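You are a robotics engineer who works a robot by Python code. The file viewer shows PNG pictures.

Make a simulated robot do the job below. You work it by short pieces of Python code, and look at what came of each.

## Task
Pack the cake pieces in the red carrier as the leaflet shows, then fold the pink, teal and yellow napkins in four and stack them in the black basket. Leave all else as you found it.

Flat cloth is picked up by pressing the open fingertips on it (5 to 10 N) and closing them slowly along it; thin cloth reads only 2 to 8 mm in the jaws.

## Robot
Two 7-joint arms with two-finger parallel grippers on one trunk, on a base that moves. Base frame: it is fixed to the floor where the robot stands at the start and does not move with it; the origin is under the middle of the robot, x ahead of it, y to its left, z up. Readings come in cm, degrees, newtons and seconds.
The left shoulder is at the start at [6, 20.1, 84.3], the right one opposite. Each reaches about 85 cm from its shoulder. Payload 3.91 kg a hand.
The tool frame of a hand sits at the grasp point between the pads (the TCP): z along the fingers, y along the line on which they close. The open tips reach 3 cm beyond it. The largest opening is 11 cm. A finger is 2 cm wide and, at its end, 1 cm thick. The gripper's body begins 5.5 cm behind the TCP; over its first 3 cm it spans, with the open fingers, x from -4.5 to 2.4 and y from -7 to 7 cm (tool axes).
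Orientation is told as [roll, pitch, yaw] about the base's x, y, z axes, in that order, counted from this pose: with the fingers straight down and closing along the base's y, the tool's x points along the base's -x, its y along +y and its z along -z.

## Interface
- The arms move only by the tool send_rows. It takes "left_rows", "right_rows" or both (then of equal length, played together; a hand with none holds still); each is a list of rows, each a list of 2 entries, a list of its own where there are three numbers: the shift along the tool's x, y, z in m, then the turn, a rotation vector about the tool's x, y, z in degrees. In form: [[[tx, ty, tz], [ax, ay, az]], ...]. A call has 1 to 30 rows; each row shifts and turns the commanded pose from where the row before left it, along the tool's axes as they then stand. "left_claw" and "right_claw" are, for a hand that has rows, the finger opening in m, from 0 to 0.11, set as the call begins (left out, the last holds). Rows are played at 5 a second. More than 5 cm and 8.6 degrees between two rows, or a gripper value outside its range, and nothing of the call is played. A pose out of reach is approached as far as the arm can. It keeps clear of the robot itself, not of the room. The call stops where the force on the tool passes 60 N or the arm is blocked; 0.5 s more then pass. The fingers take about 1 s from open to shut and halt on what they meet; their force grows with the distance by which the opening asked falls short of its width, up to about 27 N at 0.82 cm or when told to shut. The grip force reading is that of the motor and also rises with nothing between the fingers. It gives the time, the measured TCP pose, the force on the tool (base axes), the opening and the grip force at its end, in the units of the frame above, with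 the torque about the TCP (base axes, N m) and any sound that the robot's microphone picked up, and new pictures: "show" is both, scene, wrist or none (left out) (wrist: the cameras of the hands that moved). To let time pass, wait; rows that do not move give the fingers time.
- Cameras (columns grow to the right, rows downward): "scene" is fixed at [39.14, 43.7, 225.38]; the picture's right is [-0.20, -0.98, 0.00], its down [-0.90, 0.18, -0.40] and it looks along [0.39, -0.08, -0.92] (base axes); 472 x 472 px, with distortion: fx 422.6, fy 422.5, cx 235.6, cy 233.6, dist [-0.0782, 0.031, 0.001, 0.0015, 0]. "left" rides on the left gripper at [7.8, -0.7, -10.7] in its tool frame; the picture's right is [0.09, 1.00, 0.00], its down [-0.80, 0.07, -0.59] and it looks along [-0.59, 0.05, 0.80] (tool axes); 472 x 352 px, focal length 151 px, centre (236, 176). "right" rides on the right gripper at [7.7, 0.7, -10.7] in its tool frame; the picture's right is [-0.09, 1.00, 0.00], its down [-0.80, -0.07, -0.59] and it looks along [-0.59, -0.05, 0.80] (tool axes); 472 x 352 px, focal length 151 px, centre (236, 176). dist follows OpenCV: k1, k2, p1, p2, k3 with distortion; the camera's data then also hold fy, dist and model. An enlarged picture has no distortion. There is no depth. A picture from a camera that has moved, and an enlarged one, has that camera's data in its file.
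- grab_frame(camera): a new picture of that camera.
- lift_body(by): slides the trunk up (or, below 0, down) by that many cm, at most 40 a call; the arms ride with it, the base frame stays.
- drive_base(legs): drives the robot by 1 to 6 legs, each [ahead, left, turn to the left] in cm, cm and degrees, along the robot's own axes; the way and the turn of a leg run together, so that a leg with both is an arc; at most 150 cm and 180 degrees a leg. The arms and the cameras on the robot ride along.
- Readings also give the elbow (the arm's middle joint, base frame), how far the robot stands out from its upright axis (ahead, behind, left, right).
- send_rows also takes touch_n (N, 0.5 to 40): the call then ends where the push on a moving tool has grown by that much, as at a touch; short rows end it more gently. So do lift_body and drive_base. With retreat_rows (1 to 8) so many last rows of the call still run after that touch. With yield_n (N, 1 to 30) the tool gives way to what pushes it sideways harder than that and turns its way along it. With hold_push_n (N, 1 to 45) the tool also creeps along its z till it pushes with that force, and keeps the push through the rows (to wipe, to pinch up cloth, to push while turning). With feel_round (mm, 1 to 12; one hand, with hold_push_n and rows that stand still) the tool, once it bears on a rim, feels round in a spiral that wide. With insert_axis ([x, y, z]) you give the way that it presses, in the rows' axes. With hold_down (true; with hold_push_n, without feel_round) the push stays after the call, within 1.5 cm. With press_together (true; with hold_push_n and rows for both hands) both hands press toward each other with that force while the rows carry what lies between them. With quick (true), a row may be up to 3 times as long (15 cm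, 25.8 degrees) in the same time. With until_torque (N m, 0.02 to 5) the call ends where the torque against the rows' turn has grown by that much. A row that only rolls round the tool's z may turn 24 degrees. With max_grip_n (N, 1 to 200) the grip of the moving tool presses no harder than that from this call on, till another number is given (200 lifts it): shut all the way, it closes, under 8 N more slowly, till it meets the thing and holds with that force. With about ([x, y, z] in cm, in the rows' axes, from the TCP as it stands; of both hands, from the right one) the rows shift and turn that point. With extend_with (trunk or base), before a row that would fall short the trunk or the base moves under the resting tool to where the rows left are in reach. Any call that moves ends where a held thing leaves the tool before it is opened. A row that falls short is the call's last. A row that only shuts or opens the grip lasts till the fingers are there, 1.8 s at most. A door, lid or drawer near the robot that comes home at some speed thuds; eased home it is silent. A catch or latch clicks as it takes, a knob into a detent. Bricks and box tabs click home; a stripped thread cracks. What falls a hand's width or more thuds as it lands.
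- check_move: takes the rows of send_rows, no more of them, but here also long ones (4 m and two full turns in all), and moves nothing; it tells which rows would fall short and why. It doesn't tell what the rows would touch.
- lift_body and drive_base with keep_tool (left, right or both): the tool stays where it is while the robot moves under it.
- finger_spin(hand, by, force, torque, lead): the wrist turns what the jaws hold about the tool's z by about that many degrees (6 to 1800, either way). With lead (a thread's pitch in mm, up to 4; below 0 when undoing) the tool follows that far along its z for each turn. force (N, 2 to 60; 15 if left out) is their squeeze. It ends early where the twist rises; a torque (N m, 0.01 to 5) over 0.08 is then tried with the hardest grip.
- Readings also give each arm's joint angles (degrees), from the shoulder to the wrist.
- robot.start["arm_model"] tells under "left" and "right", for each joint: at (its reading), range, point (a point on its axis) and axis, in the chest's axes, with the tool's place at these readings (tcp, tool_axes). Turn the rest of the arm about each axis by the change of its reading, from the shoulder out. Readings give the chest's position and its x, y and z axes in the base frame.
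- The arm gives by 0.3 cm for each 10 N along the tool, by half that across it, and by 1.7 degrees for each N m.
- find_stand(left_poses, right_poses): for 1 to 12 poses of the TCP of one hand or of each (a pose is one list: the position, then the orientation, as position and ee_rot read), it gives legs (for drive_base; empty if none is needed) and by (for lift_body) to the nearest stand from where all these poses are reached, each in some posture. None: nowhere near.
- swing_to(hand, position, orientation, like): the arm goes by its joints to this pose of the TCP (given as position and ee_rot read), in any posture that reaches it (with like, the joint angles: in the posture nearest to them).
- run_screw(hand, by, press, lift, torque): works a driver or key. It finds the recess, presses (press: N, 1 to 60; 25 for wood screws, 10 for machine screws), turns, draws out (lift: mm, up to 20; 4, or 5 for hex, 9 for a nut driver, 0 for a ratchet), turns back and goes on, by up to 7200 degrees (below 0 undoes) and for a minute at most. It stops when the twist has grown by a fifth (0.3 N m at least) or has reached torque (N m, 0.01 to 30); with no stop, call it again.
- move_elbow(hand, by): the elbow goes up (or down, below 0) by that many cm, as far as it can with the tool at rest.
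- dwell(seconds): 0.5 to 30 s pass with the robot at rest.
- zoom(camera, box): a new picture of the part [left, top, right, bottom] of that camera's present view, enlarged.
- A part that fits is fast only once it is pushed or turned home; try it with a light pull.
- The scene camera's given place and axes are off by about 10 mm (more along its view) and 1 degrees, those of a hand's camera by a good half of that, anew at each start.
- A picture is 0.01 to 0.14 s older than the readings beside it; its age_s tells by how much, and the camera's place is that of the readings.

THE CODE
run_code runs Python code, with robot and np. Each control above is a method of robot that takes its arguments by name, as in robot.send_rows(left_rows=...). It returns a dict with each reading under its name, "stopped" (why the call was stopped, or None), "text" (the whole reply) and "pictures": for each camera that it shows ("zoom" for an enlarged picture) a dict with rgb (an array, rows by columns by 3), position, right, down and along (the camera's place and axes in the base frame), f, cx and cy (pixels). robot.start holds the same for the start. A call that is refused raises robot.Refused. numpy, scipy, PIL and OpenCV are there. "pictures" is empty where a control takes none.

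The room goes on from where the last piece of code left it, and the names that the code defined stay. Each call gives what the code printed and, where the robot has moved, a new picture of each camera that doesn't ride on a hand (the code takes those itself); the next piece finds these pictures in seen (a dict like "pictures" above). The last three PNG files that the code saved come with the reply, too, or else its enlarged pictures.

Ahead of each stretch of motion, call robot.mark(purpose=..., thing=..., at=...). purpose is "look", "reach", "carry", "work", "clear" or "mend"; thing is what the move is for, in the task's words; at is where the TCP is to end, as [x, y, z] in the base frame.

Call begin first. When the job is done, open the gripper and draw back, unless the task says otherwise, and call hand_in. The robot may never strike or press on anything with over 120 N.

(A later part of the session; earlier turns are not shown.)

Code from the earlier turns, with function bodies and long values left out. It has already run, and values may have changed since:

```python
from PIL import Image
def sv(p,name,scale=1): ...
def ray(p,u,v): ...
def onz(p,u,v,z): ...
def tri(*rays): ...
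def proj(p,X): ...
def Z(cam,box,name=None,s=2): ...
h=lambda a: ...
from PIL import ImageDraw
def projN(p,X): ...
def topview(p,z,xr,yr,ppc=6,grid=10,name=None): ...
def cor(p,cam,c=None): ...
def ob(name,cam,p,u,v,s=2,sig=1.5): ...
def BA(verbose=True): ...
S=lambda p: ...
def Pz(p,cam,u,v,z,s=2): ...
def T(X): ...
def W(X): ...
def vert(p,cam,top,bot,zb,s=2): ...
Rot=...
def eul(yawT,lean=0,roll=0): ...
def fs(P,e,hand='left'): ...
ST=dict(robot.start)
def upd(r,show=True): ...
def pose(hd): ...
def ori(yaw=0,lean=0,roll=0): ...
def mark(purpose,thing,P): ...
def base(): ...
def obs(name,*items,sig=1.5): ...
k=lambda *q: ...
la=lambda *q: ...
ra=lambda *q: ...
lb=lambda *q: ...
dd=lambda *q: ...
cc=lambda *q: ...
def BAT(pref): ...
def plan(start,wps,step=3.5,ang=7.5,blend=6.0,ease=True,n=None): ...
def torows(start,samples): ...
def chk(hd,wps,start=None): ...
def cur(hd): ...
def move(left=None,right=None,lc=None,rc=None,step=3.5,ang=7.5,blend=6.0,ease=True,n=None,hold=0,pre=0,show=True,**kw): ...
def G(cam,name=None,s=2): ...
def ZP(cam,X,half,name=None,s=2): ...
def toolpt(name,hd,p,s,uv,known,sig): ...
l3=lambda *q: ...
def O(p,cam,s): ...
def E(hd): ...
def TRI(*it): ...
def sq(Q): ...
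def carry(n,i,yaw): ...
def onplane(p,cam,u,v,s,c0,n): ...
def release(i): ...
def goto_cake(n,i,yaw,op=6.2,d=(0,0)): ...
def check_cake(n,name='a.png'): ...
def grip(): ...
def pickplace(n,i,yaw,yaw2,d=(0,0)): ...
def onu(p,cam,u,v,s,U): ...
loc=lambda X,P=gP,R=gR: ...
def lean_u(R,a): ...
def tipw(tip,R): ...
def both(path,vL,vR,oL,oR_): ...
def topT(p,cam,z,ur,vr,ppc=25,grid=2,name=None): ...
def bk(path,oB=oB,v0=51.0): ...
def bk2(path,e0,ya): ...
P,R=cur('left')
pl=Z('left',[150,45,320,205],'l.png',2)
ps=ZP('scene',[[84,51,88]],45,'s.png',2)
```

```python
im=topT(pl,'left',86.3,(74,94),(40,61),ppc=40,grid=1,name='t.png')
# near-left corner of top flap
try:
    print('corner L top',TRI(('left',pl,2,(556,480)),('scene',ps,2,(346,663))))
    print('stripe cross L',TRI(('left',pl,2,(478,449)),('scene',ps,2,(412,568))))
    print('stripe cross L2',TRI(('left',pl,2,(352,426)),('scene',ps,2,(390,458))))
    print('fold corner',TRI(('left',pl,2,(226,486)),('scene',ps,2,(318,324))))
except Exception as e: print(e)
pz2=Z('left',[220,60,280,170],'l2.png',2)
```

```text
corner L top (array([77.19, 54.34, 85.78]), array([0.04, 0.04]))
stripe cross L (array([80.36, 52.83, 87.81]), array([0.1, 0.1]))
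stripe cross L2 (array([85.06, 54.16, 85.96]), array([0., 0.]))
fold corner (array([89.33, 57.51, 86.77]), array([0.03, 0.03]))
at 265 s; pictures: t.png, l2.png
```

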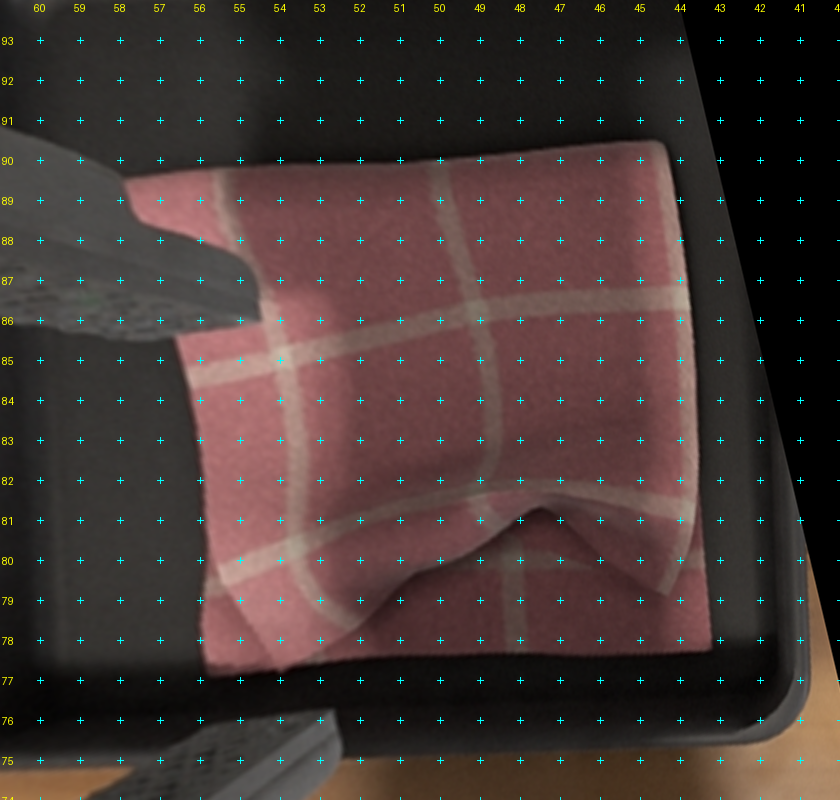

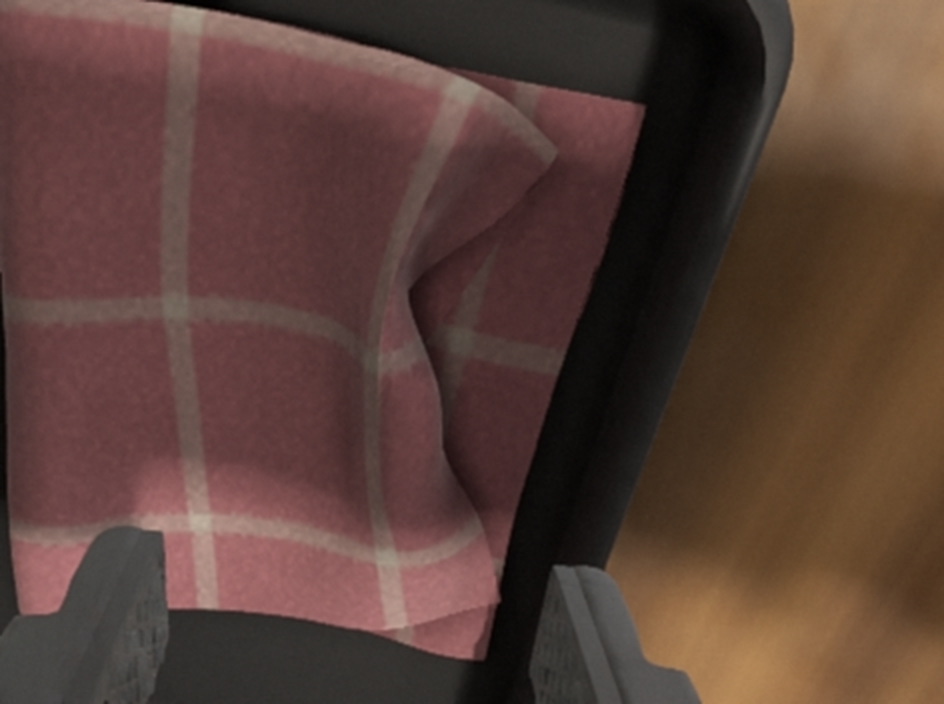

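```python
Rz=lambda a:Rot.from_euler('z',a,degrees=True)
def pk(u,z,a,v0=48.8,ya=7): return tipw([u,v0+(u-81.7)*np.tan(np.radians(ya)),z],Rz(ya)*lean_u(ori(90),a))
w=[pk(81.7,86.5,8),pk(82.3,88.5,25),pk(83,90.3,45),pk(83,90.3,58),pk(78.8,92.2,58),pk(76,96,58)]
chk('left',w)
print(robot.start['arm_model']['left'] if False else [ (j.get('range')) for j in robot.start['arm_model']['left']['joints']] if 'joints' in robot.start['arm_model']['left'] else robot.start['arm_model']['left'])
```

```text
every row is in reach
{'at': [9.76, 11.98, -4.44, 62.14, -18.72, 100.21, -18.31], 'range': [[-129.0, 129.0], [-84.0, 118.0], [-147.0, 147.0], [2.0, 152.0], [-164.0, 164.0], [-115.0, 115.0], [-172.0, 172.0]], 'point': [[5.9, 14.57, -15.08], [5.88, 20.08, 0.05], [7.94, 23.81, 9.25], [12.75, 32.51, 30.72], [22.07, 35.6, 32.52], [41.87, 42.18, 36.34], [41.89, 42.18, 29.34]], 'axis': [[-0.0014, 0.3422, 0.9396], [-0.169, 0.926, -0.3375], [-0.2032, -0.3678, -0.9074], [-0.2432, 0.9167, -0.3171], [-0.9335, -0.31, -0.1803], [-0.3149, 0.9491, -0.0015], [-0.0034, 0.0005, 1.0]], 'slides': [False, False, False, False, False, False, False], 'tcp': [41.94, 42.17, 15.84], 'tool_axes': [[-1.0, -0.0008, -0.0034], [-0.0008, 1.0, -0.0005], [0.0034, -0.0005, -1.0]]}
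at 265 s; pictures: scene
```

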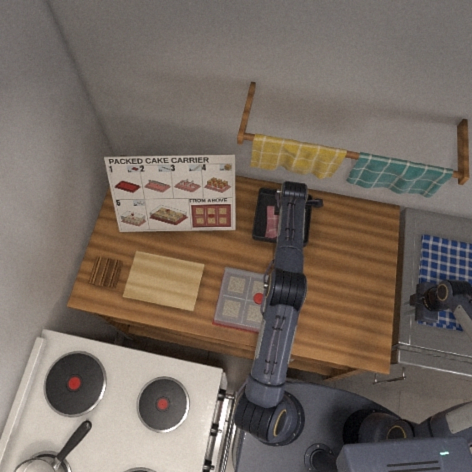

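```python
def pk(u,z,a,v0=49.0): return tipw([u,v0,z],lean_u(ori(90),a))
w=[pk(81.5,90.5,8),pk(81.7,86.55,8)]
mark('mend','pink napkin',w[-1][0])
r=move(left=w,lc=4.2,step=2.5)
Z('left',[190,105,290,200],'l.png',2)
r=move(left=[],n=2,lc=0,max_grip_n=4)
Z('left',[170,85,310,200],'l2.png',2)
```

```text
t=266.9 stopped=None
 left T[81.34 49.   89.56] e[-8.  -0.1 89.9] F[0.3 0.2 0.6] open 4.36 grip 0.1
 right T[57.5   7.94 99.89] e[ 0.3 -9.6 89.8] F[ 0.3 -0.3  0.1] open 2.00 grip 0.0
 left joints allow a turn about the tool's z of: [280.0, -90.0]
 stops so far: 2
  rows 6 {'left': ([-10.1, 67.6, -26.1, 47.7, 4.6, 58.8, 87.9], [np.float64(50.0), np.float64(48.0), np.float64(122.0)])}
t=270.7 stopped=None
 left T[81.33 48.95 89.6 ] e[-8.   0.  89.9] F[0.4 0.1 0.2] open 0.34 grip 3.9
 right T[57.5   7.94 99.89] e[ 0.3 -9.6 89.8] F[ 0.4 -0.4  0.1] open 2.00 grip 0.1
 left_mean force: [0.38, 0.04, 0.24]
 right_mean force: [0.14, -0.47, 0.08]
 left joints allow a turn about the tool's z of: [280.0, -90.0]
 stops so far: 2
  rows 2 {'left': ([-10.2, 67.5, -26.1, 47.7, 4.6, 58.8, 88.0], [np.float64(50.0), np.float64(48.0), np.float64(122.0)])}
at 271 s; pictures: scene, l.png, l2.png
```

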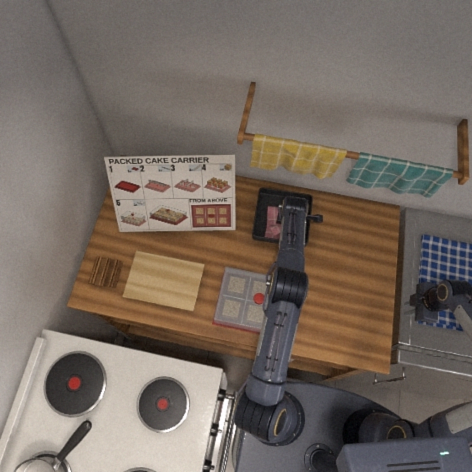

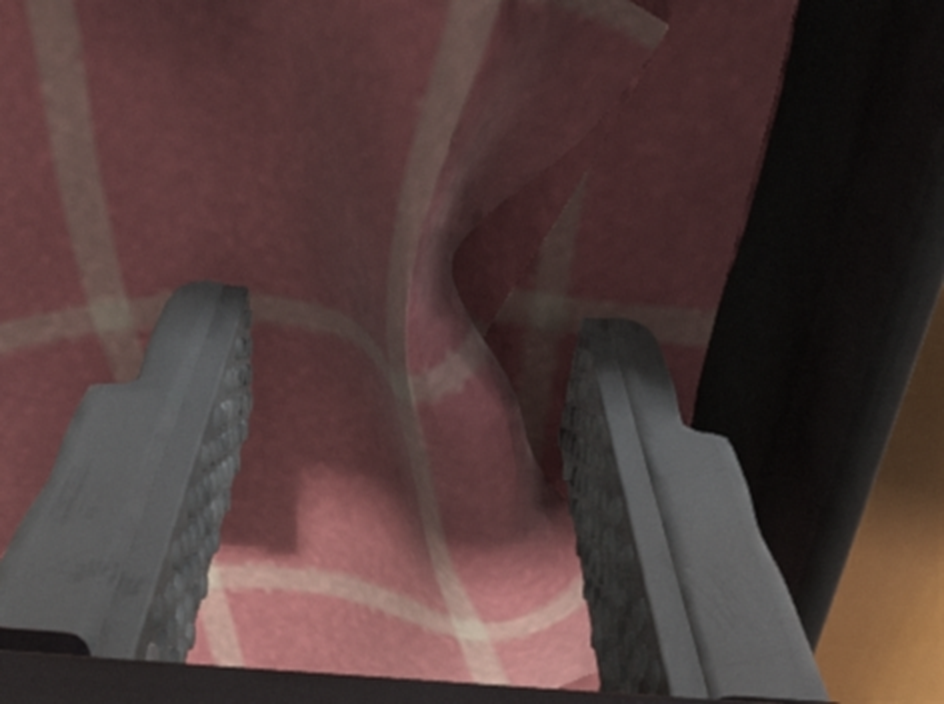

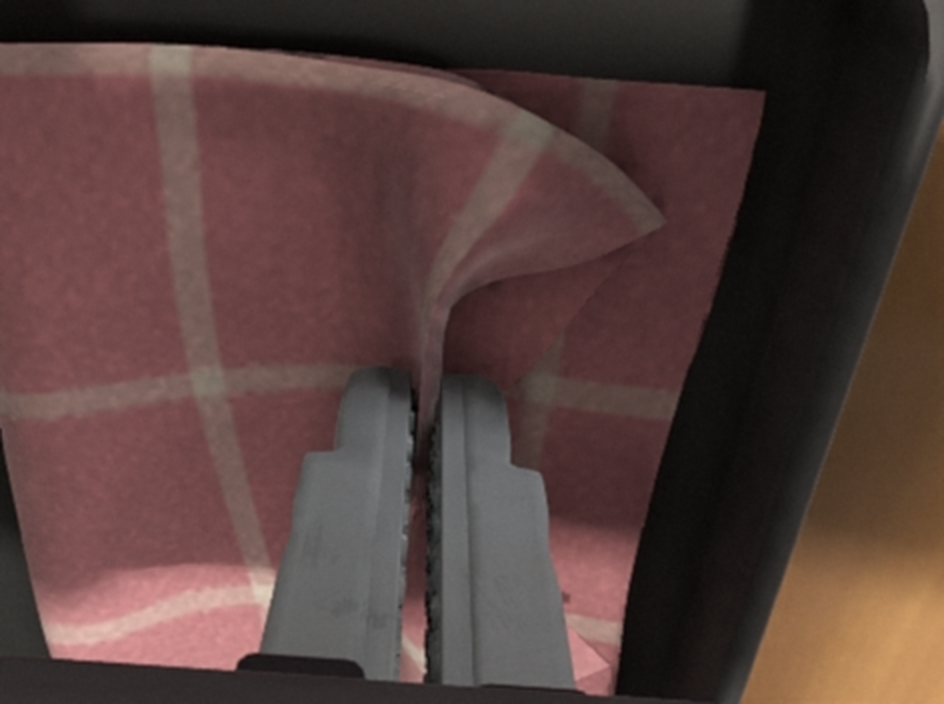

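```python
w=[pk(82.1,88.5,18),pk(82.7,90.2,38),pk(82.8,90.4,56)]
mark('mend','pink napkin',w[-1][0])
r=move(left=w,step=2.5,ang=5.5)
G('left','l.png',2)
Z('left',[170,95,310,200],'l2.png',2)
ZP('scene',[[84,51,88]],45,'s.png',2)
```

```text
t=273.2 stopped=None
 left T[80.3  48.97 92.11] e[-56.   -0.1  90. ] F[ 0.4 -0.3  0.5] open 0.32 grip 3.9
 right T[57.5   7.94 99.89] e[ 0.3 -9.6 89.8] F[ 0.4 -0.5  0.1] open 2.00 grip 0.1
 left joints allow a turn about the tool's z of: [360.0, -230.0]
 stops so far: 2
  rows 11 {'left': ([-13.1, 53.5, -22.2, 93.6, 3.4, -21.3, 84.7], [np.float64(45.0), np.float64(50.0), np.float64(129.0)])}
at 273 s; pictures: scene, l.png, l2.png, s.png
```

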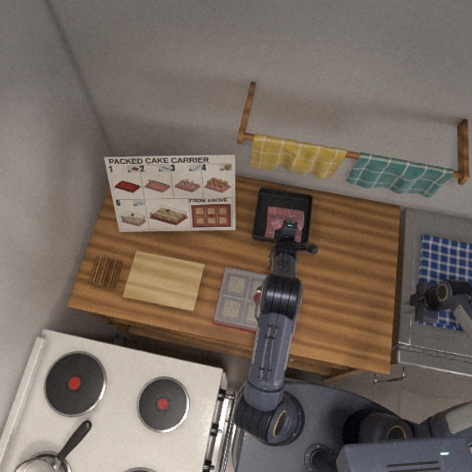

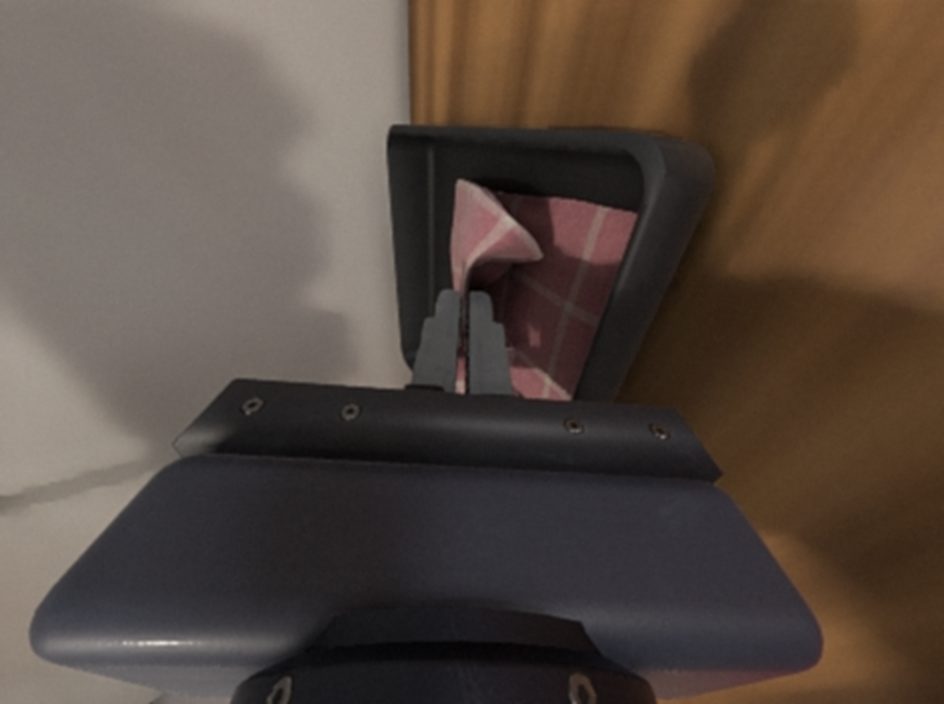

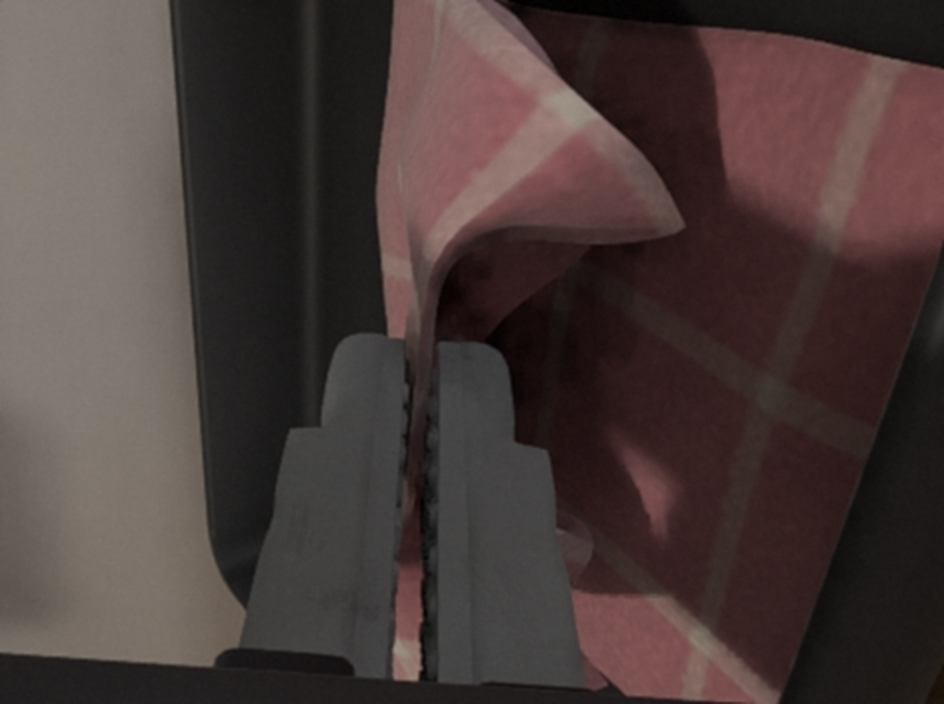

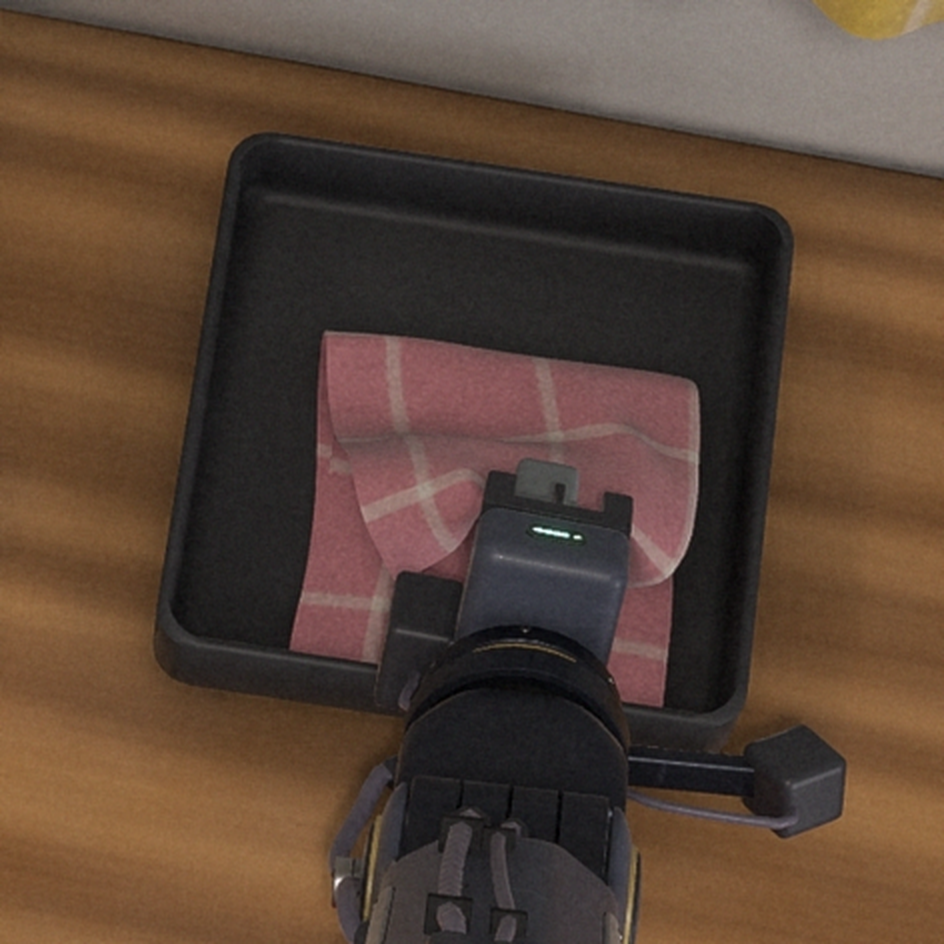

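```python
w=[pk(80.3,91.0,56),pk(78.0,92.3,56),pk(75.5,96.5,52)]
mark('mend','pink napkin',w[-1][0])
r=move(left=w,lc=1.3,pre=3,step=1.3)
pl=Z('left',[170,45,340,205],'l2.png',2)
ps=ZP('scene',[[84,51,88]],45,'s.png',2)
```

```text
t=276.8 stopped=None
 left T[73.06 49.01 98.36] e[-52.3   0.   90. ] F[0.4 0.3 0. ] open 1.33 grip 0.0
 right T[57.5   7.94 99.89] e[ 0.3 -9.6 89.8] F[ 0.3 -0.5  0.2] open 2.00 grip 0.1
 left joints allow a turn about the tool's z of: [360.0, -230.0]
 stops so far: 2
  rows 13 {'left': ([-22.9, 38.2, -28.5, 108.7, 6.1, -16.0, 81.9], [np.float64(38.0), np.float64(50.0), np.float64(136.0)])}
at 277 s; pictures: scene, l2.png, s.png
```

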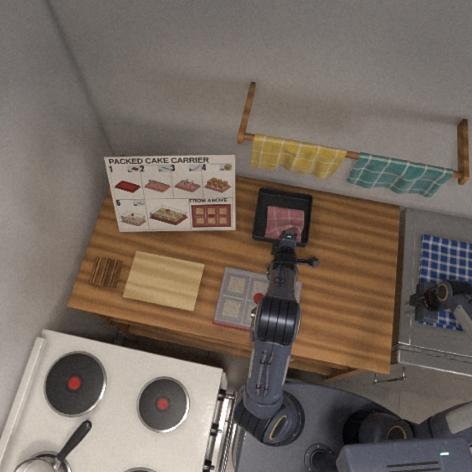

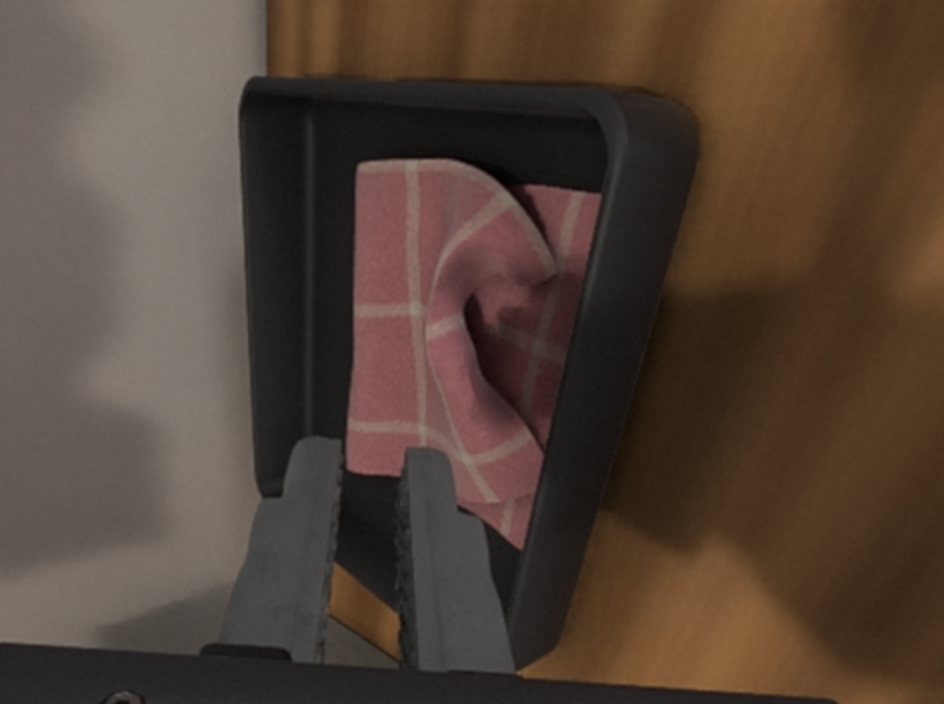

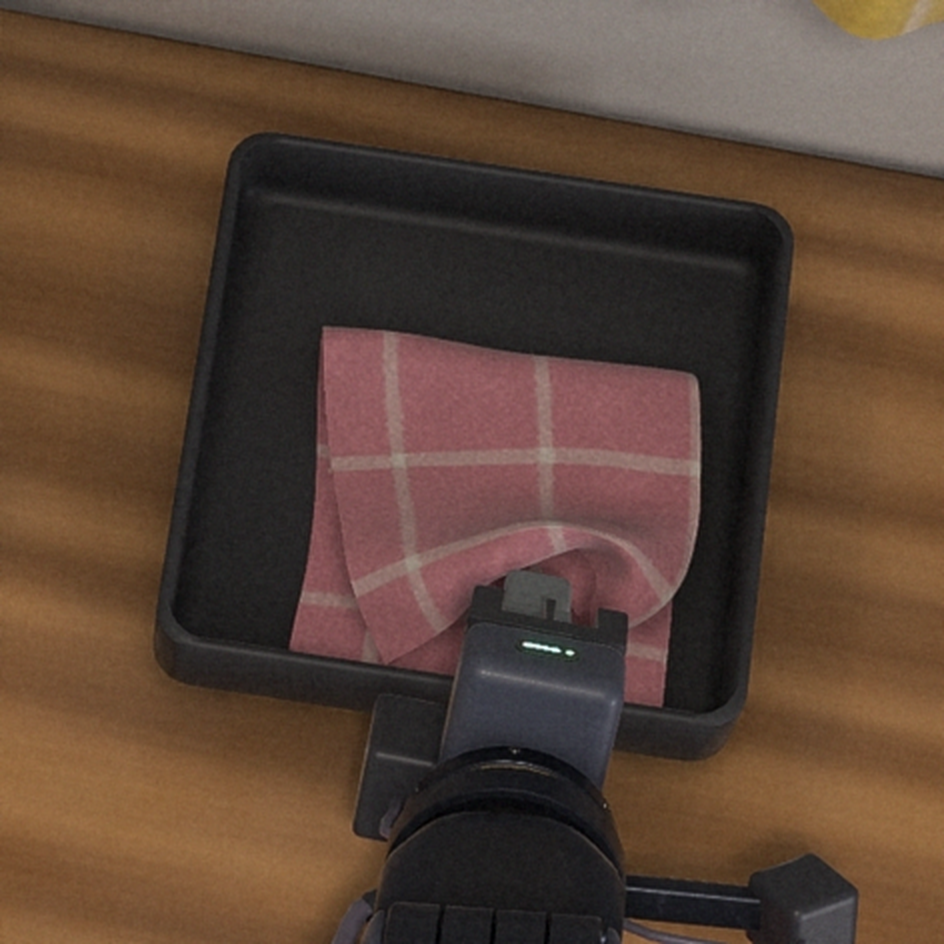

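```python
pl=Z('left',[225,70,295,165],'l2.png',2)
ps=ZP('scene',[[81,49.5,87]],25,'s.png',2)
pl0=Z('left',[170,45,340,205])
im=topT(pl0,'left',86.3,(74,94),(40,61),ppc=40,grid=1,name='t.png')
```

```text
at 277 s; pictures: l2.png, s.png, t.png
```

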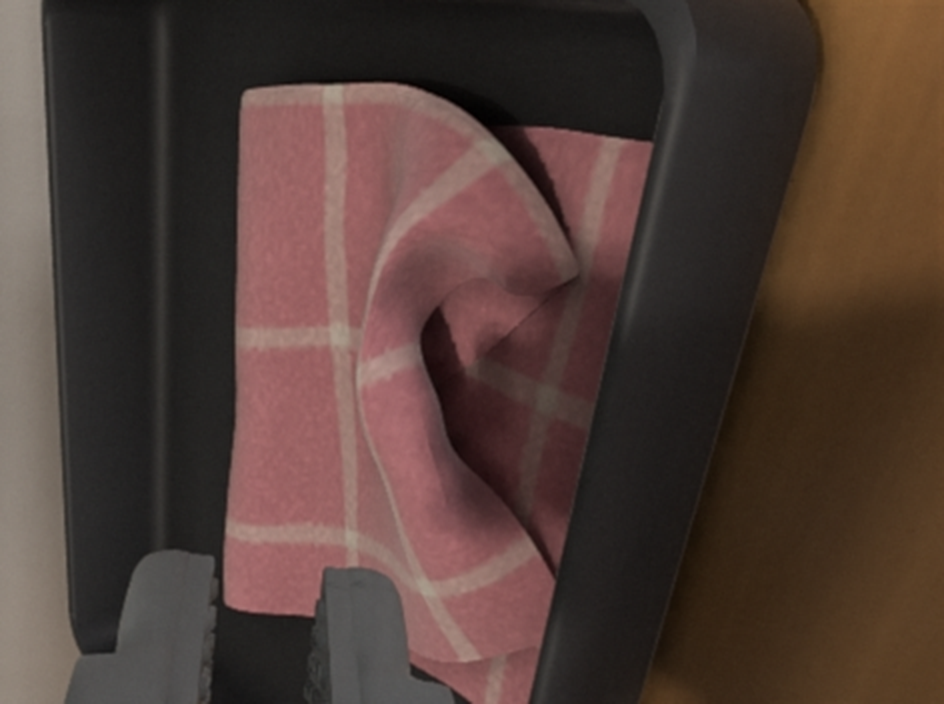

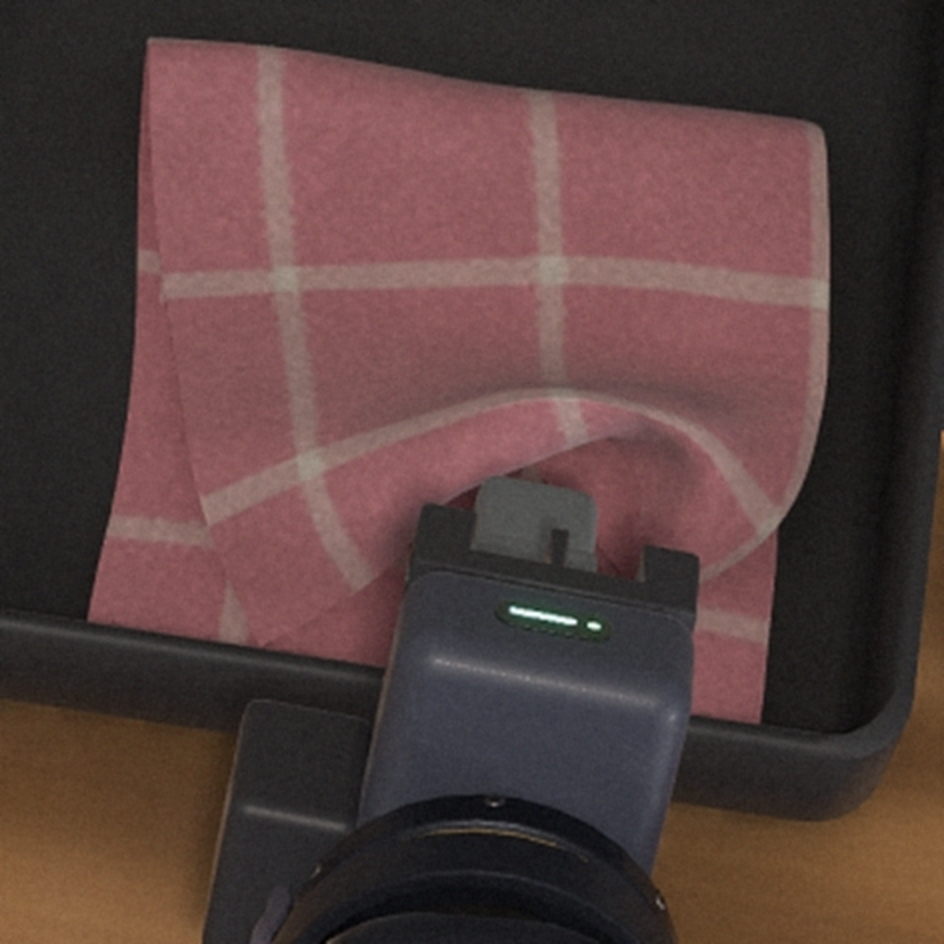

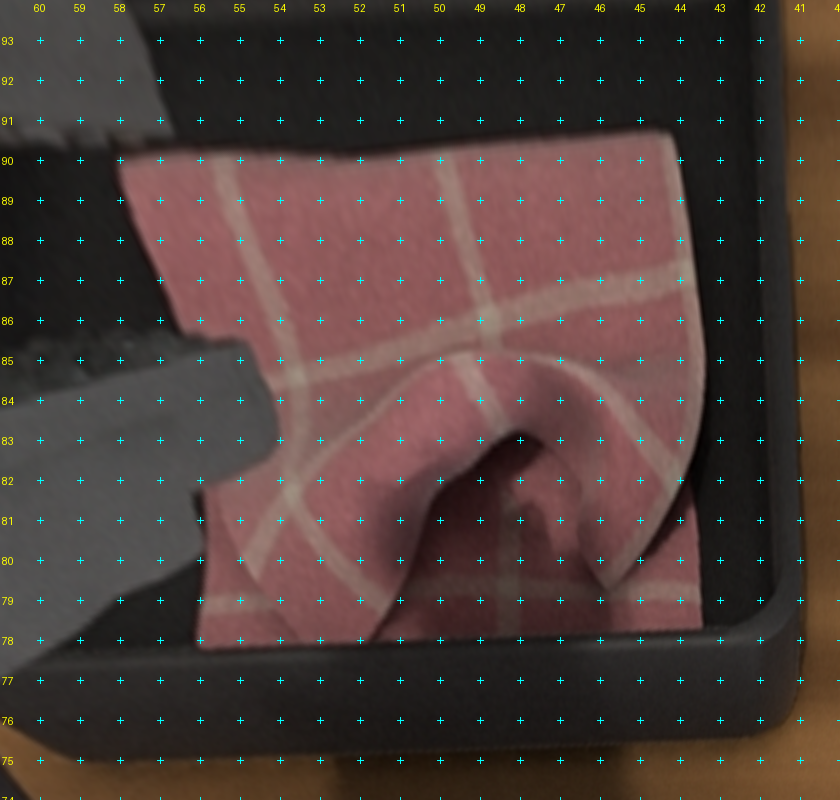

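```python
L_=O(pl,'left',2);S_=O(ps,'scene',2)
for nm,a,b in [('mid edge',(419,353),(575,440)),('mid crest',(358,378),(562,396)),('left stripe edge',(531,550),(360,582)),('left cross',(428,590),(311,466)),('left side stripe',(466,655),(205,510)),('right side stripe',(494,152),(772,525)),('cross2',(341,335),(552,270)),('right s2',(333,90),(822,296)),('fold R',(243,93),(818,125)),('fold L',(226,603),(149,40)),('cross2 L',(349,541),(285,279))]:
    print(nm,TRI(L_(*a),S_(*b)))
print('corner R',T(Pz(pl,'left',578,274,86.1)),'2nd edge',T(Pz(pl,'left',472,362,86.0)),'cornerL',T(Pz(ps,'scene',262,645,86.0)))
```

```text
mid edge (array([82.05, 47.97, 87.51]), array([0.07, 0.07]))
mid crest (array([82.24, 48.42, 88.99]), array([0.04, 0.04]))
left stripe edge (array([78.84, 51.45, 86.32]), array([0.07, 0.07]))
left cross (array([80.39, 52.8 , 87.72]), array([0.08, 0.08]))
left side stripe (array([79.67, 54.55, 86.61]), array([0.02, 0.02]))
right side stripe (array([81.24, 44.03, 87.16]), array([0.06, 0.06]))
cross2 (array([86.18, 48.84, 86.08]), array([0.03, 0.03]))
right s2 (array([86.23, 43.69, 87.08]), array([0., 0.]))
fold R (array([90.03, 44.23, 86.69]), array([0.01, 0.01]))
fold L (array([89.01, 57.34, 86.98]), array([0.08, 0.08]))
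cross2 L (array([84.98, 53.87, 86.  ]), array([0.04, 0.04]))
corner R [79.4  45.91 86.1 ] 2nd edge [81.79 48.29 86.  ] cornerL [77.39 53.03 86.  ]
at 277 s; pictures: none, as the robot has not moved
```

```python
oS=ori(12)
w=[tipw([79.65,49.2,90.5],oS)]
chk('left',w)
mark('mend','pink napkin',[79.65,49.2,89])
r=move(left=w,lc=6.8,max_grip_n=25)
pl=Z('left',[160,70,320,200],'l2.png',2)
```

```text
every row is in reach
t=280.3 stopped=None
 left T[79.66 49.25 93.48] e[-0.1 -0.1 12. ] F[0.5 0.  0.2] open 6.77 grip 0.0
 right T[57.5   7.95 99.89] e[ 0.3 -9.6 89.9] F[ 0.4 -0.7  0.1] open 2.00 grip 0.0
 left joints allow a turn about the tool's z of: [200.0, -160.0]
 stops so far: 2
  rows 15 {'left': ([0.0, 64.9, 3.8, 41.2, -24.2, 75.6, 20.3], [np.float64(49.0), np.float64(54.0), np.float64(122.0)])}
at 280 s; pictures: scene, l2.png
```

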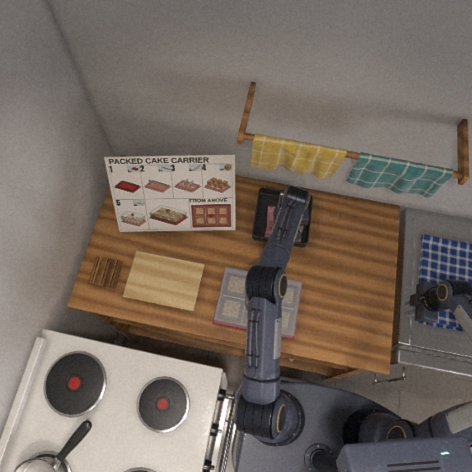

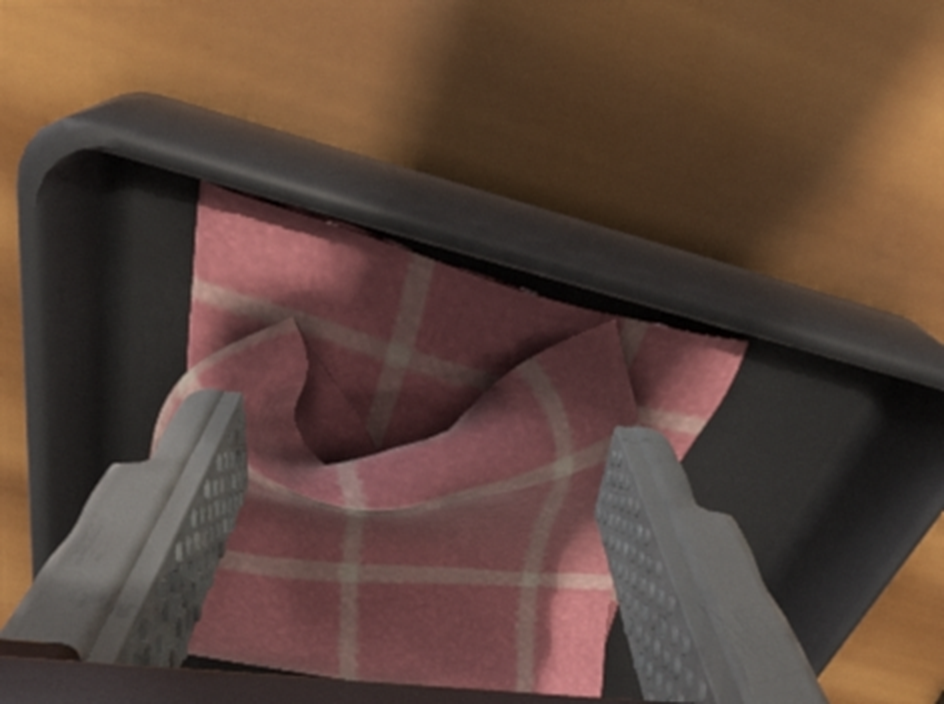

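```python
def foot(p,cam,c,R,op,zs,name,s=2):
    im=Image.fromarray(np.asarray(p['rgb']).astype(np.uint8)).resize((p['rgb'].shape[1]*s,p['rgb'].shape[0]*s),Image.BICUBIC);d=ImageDraw.Draw(im)
    for z,col in zip(zs,[(0,255,0),(0,200,255),(255,255,0)]):
        for sg in(1,-1):
            q=[np.array([c[0],c[1],z])+R.apply([x,sg*y,0]) for x,y in[(-1,op/2),(1,op/2),(1,op/2+1),(-1,op/2+1),(-1,op/2)]]
            uv=(projN(cor(p,cam),np.array([W(x) for x in q]))+.5)*s-.5
            d.line([tuple(a) for a in uv],fill=col,width=1)
    im.save(name)
foot(pl,'left',(79.65,49.2),oS,6.8,[86.0,87.0],'f.png')
L2=O(pl,'left',2)
print('cornerR',T(Pz(pl,'left',294,318,86.0)),'cornerL',T(Pz(pl,'left',615,321,86.0)))
im=topT(pl,'left',86.0,(74,90),(40,61),ppc=40,grid=1,name='t.png')
```

```text
cornerR [79.59 45.93 86.  ] cornerL [77.44 53.   86.  ]
at 280 s; pictures: f.png, t.png
```

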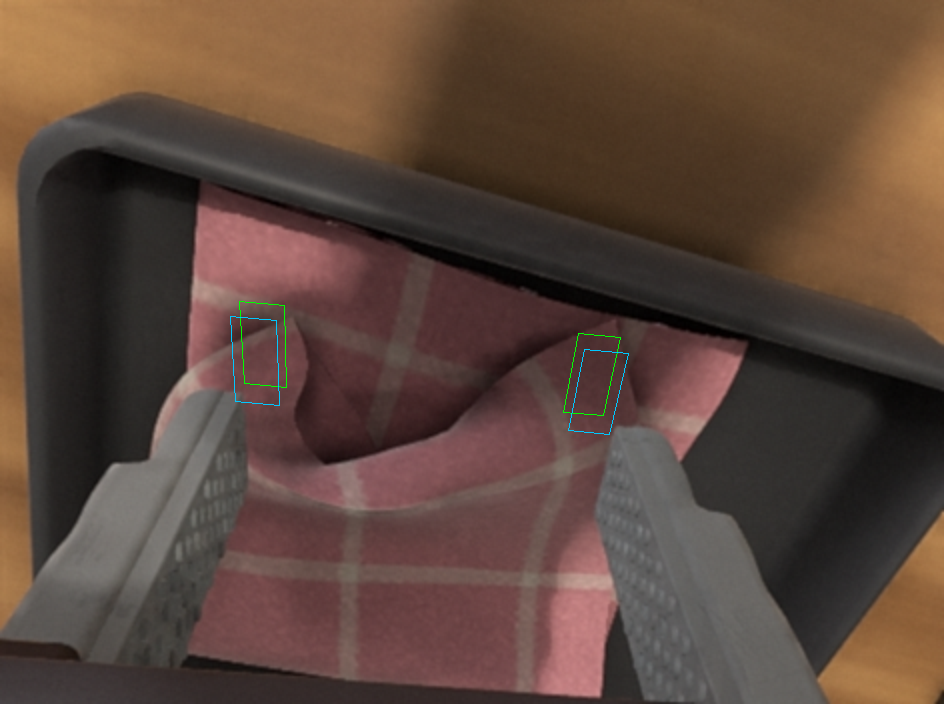

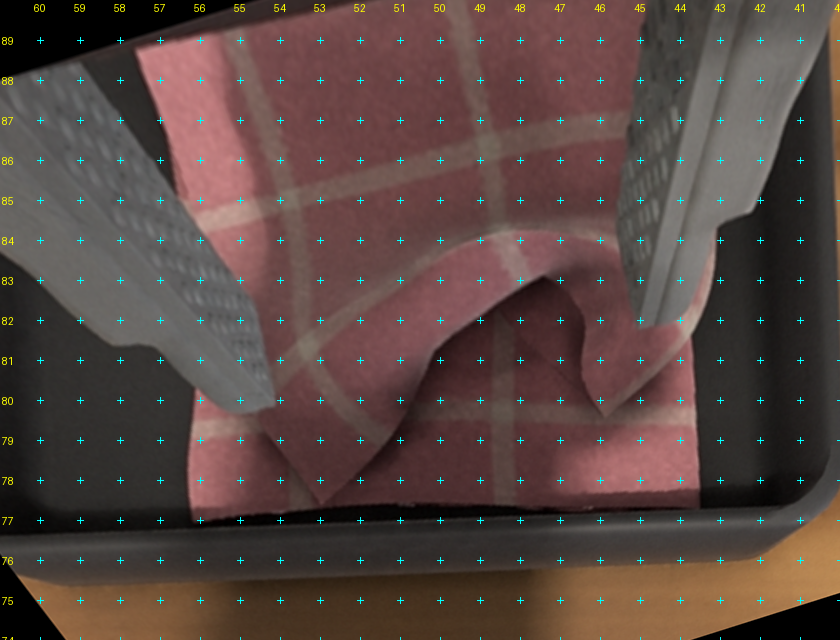

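```python
oP=ori(96)
w=[tipw([81.6,49.1,91.5],ori(80)),tipw([81.9,49.1,90.2],oP),tipw([81.9,49.1,86.4],oP)]
w=[(p,lean_u(R,4)) for p,R in w]
w=[tipw([81.6,49.1,91.3],lean_u(ori(85),4)),tipw([81.9,49.1,90.0],lean_u(oP,4)),tipw([81.9,49.1,86.35],lean_u(oP,4))]
chk('left',w)
mark('mend','pink napkin',w[-1][0])
r=move(left=w,lc=3.5,step=3.0,blend=2)
Z('left',[190,105,290,200],'l.png',2)
r=move(left=[],n=2,lc=0,max_grip_n=9)
Z('left',[170,85,310,200],'l2.png',2)
```

```text
every row is in reach
t=283.8 stopped=None
 left T[81.71 49.09 89.32] e[-3.8  0.4 96.2] F[0.4 0.1 0.4] open 3.46 grip 0.0
 right T[57.5   7.94 99.89] e[ 0.3 -9.6 89.8] F[ 0.4 -0.8  0.2] open 2.00 grip 0.1
 left joints allow a turn about the tool's z of: [280.0, -80.0]
 stops so far: 2
  rows 15 {'left': ([-3.3, 70.0, -10.1, 39.0, -11.5, 67.6, 100.0], [np.float64(50.0), np.float64(51.0), np.float64(120.0)])}
t=287.1 stopped=None
 left T[81.8  49.07 89.41] e[-3.7  0.2 96.1] F[ 0.2 -0.   0.5] open 0.34 grip 9.1
 right T[57.5   7.94 99.89] e[ 0.3 -9.6 89.8] F[ 0.4 -0.7  0.2] open 2.00 grip 0.0
 left_mean force: [0.32, -0.14, 0.46]
 right_mean force: [0.1, -0.84, 0.18]
 left joints allow a turn about the tool's z of: [280.0, -80.0]
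 stops so far: 2
  rows 2 {'left': ([-3.4, 70.3, -10.2, 38.3, -11.5, 68.2, 100.0], [np.float64(51.0), np.float64(51.0), np.float64(120.0)])}
at 287 s; pictures: scene, l.png, l2.png
```

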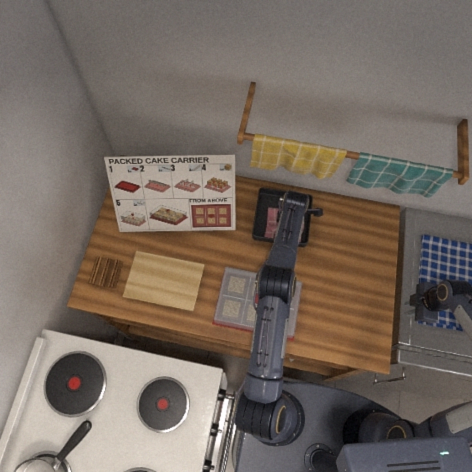

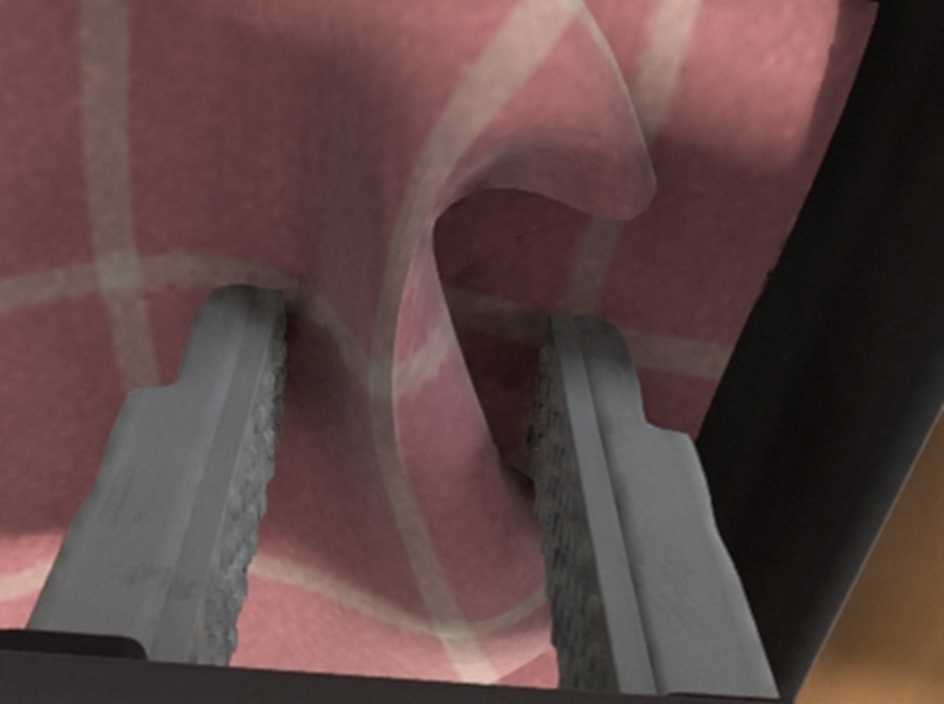

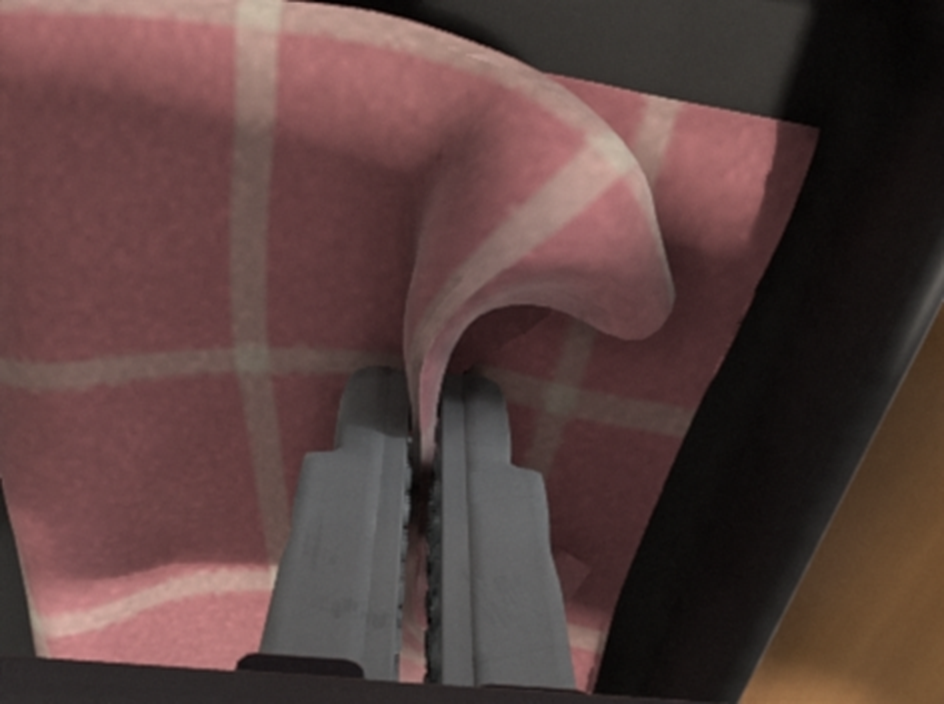

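```python
w=[tipw([82.5,49.2,92],lean_u(ori(96),10)),tipw([80.5,49.4,100],lean_u(ori(88),19))]
mark('mend','pink napkin',w[-1][0])
r=move(left=w,step=2.8)
Z('left',[160,60,330,200],'l2.png',2)
ZP('scene',[[84,51,90]],45,'s.png',2)
```

```text
t=288.9 stopped=None
 left T[ 79.55  49.42 102.89] e[-19.   -0.5  88.1] F[0.6 0.1 0.5] open 0.34 grip 9.2
 right T[57.5   7.95 99.89] e[ 0.3 -9.6 89.8] F[ 0.5 -0.8  0.2] open 2.00 grip 0.1
 left joints allow a turn about the tool's z of: [290.0, -100.0]
 stops so far: 2
  rows 7 {'left': ([-8.9, 46.4, -8.9, 62.3, -17.0, 54.1, 96.5], [np.float64(43.0), np.float64(53.0), np.float64(132.0)])}
at 289 s; pictures: scene, l2.png, s.png
```

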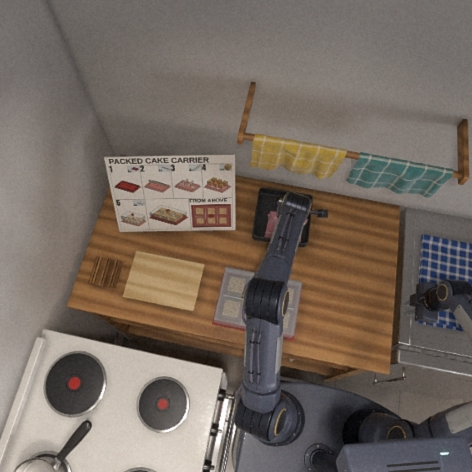

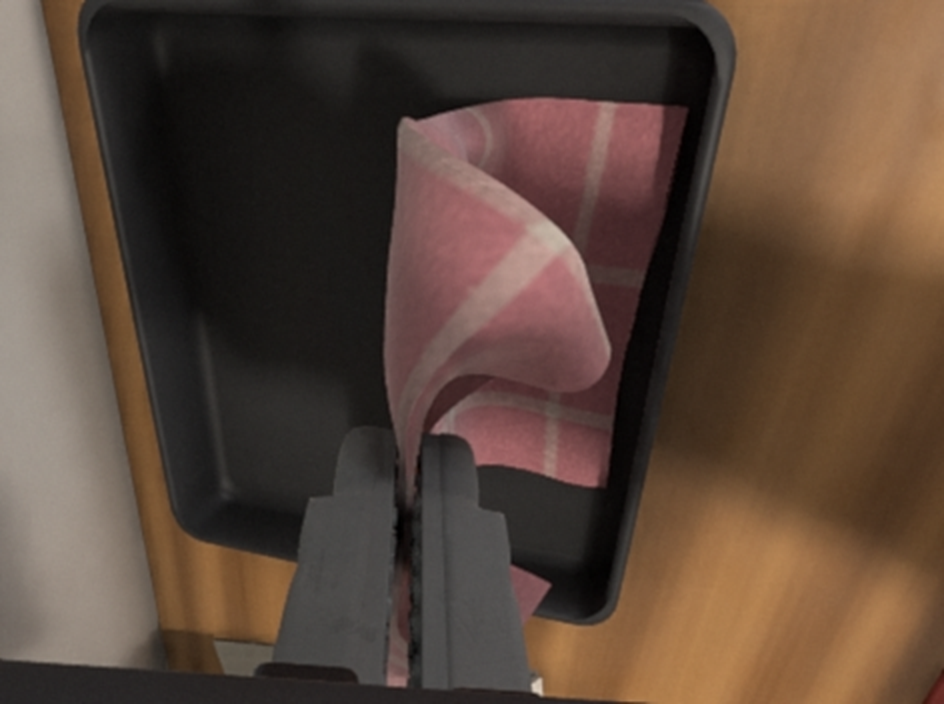

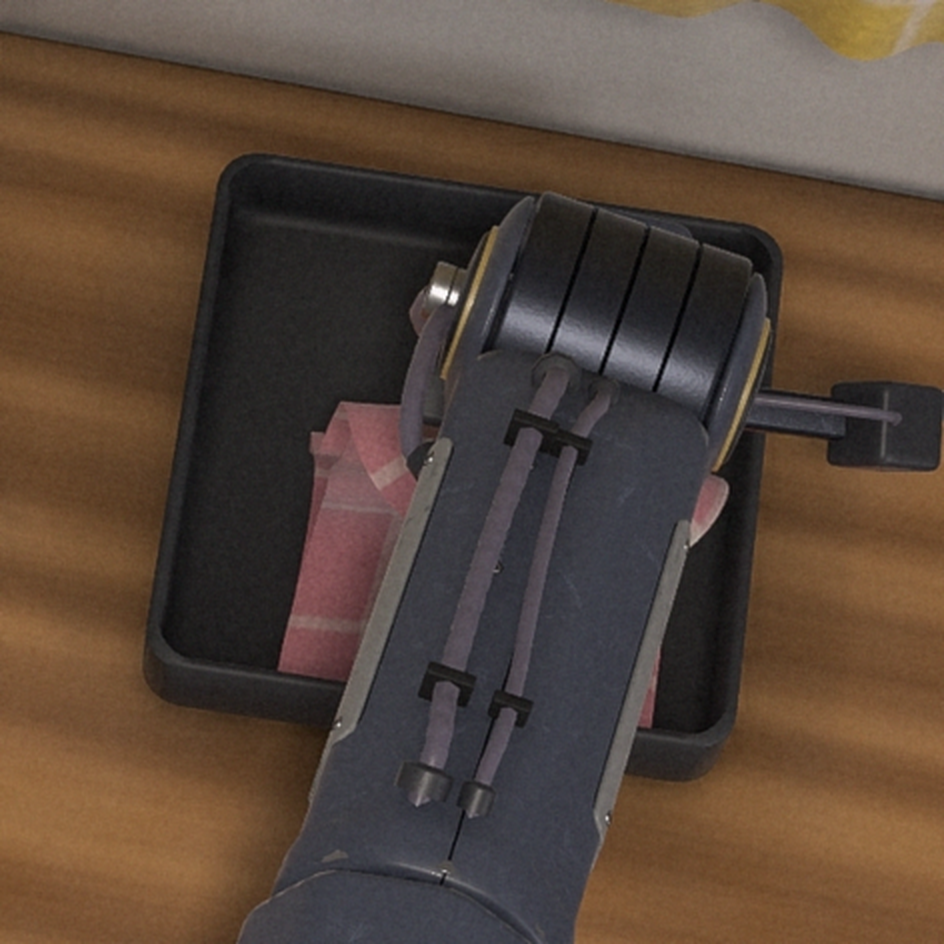

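```python
oN=ori(-90)
w=[tipw([78.8,49.8,107],lean_u(ori(80),24)),tipw([75.8,50.2,110.6],lean_u(ori(45),23)),tipw([75.3,50.3,111],lean_u(ori(-10),21)),tipw([75.8,50.4,111],lean_u(ori(-60),23)),tipw([77.8,50.5,110.4],lean_u(oN,25))]
chk('left',w)
mark('mend','pink napkin',w[-1][0])
r=move(left=w,step=3.2,ang=8.0)
pl=Z('left',[150,40,340,205],'l2.png',2)
ps=ZP('scene',[[80,51,100]],55,'s.png',2)
```

```text
every row is in reach
t=294.7 stopped=None
 left T[ 76.51  50.52 113.12] e[ 25.3   0.  -90.1] F[ 0.4 -0.3  0.3] open 0.34 grip 8.7
 right T[57.5   7.96 99.89] e[ 0.3 -9.6 89.8] F[ 0.4 -0.9  0.3] open 2.00 grip 0.0
 left joints allow a turn about the tool's z of: [110.0, -290.0]
 stops so far: 2
  rows 26 {'left': ([5.4, 34.4, 22.3, 67.3, -40.5, 62.2, -69.8], [np.float64(38.0), np.float64(60.0), np.float64(134.0)])}
at 295 s; pictures: scene, l2.png, s.png
```

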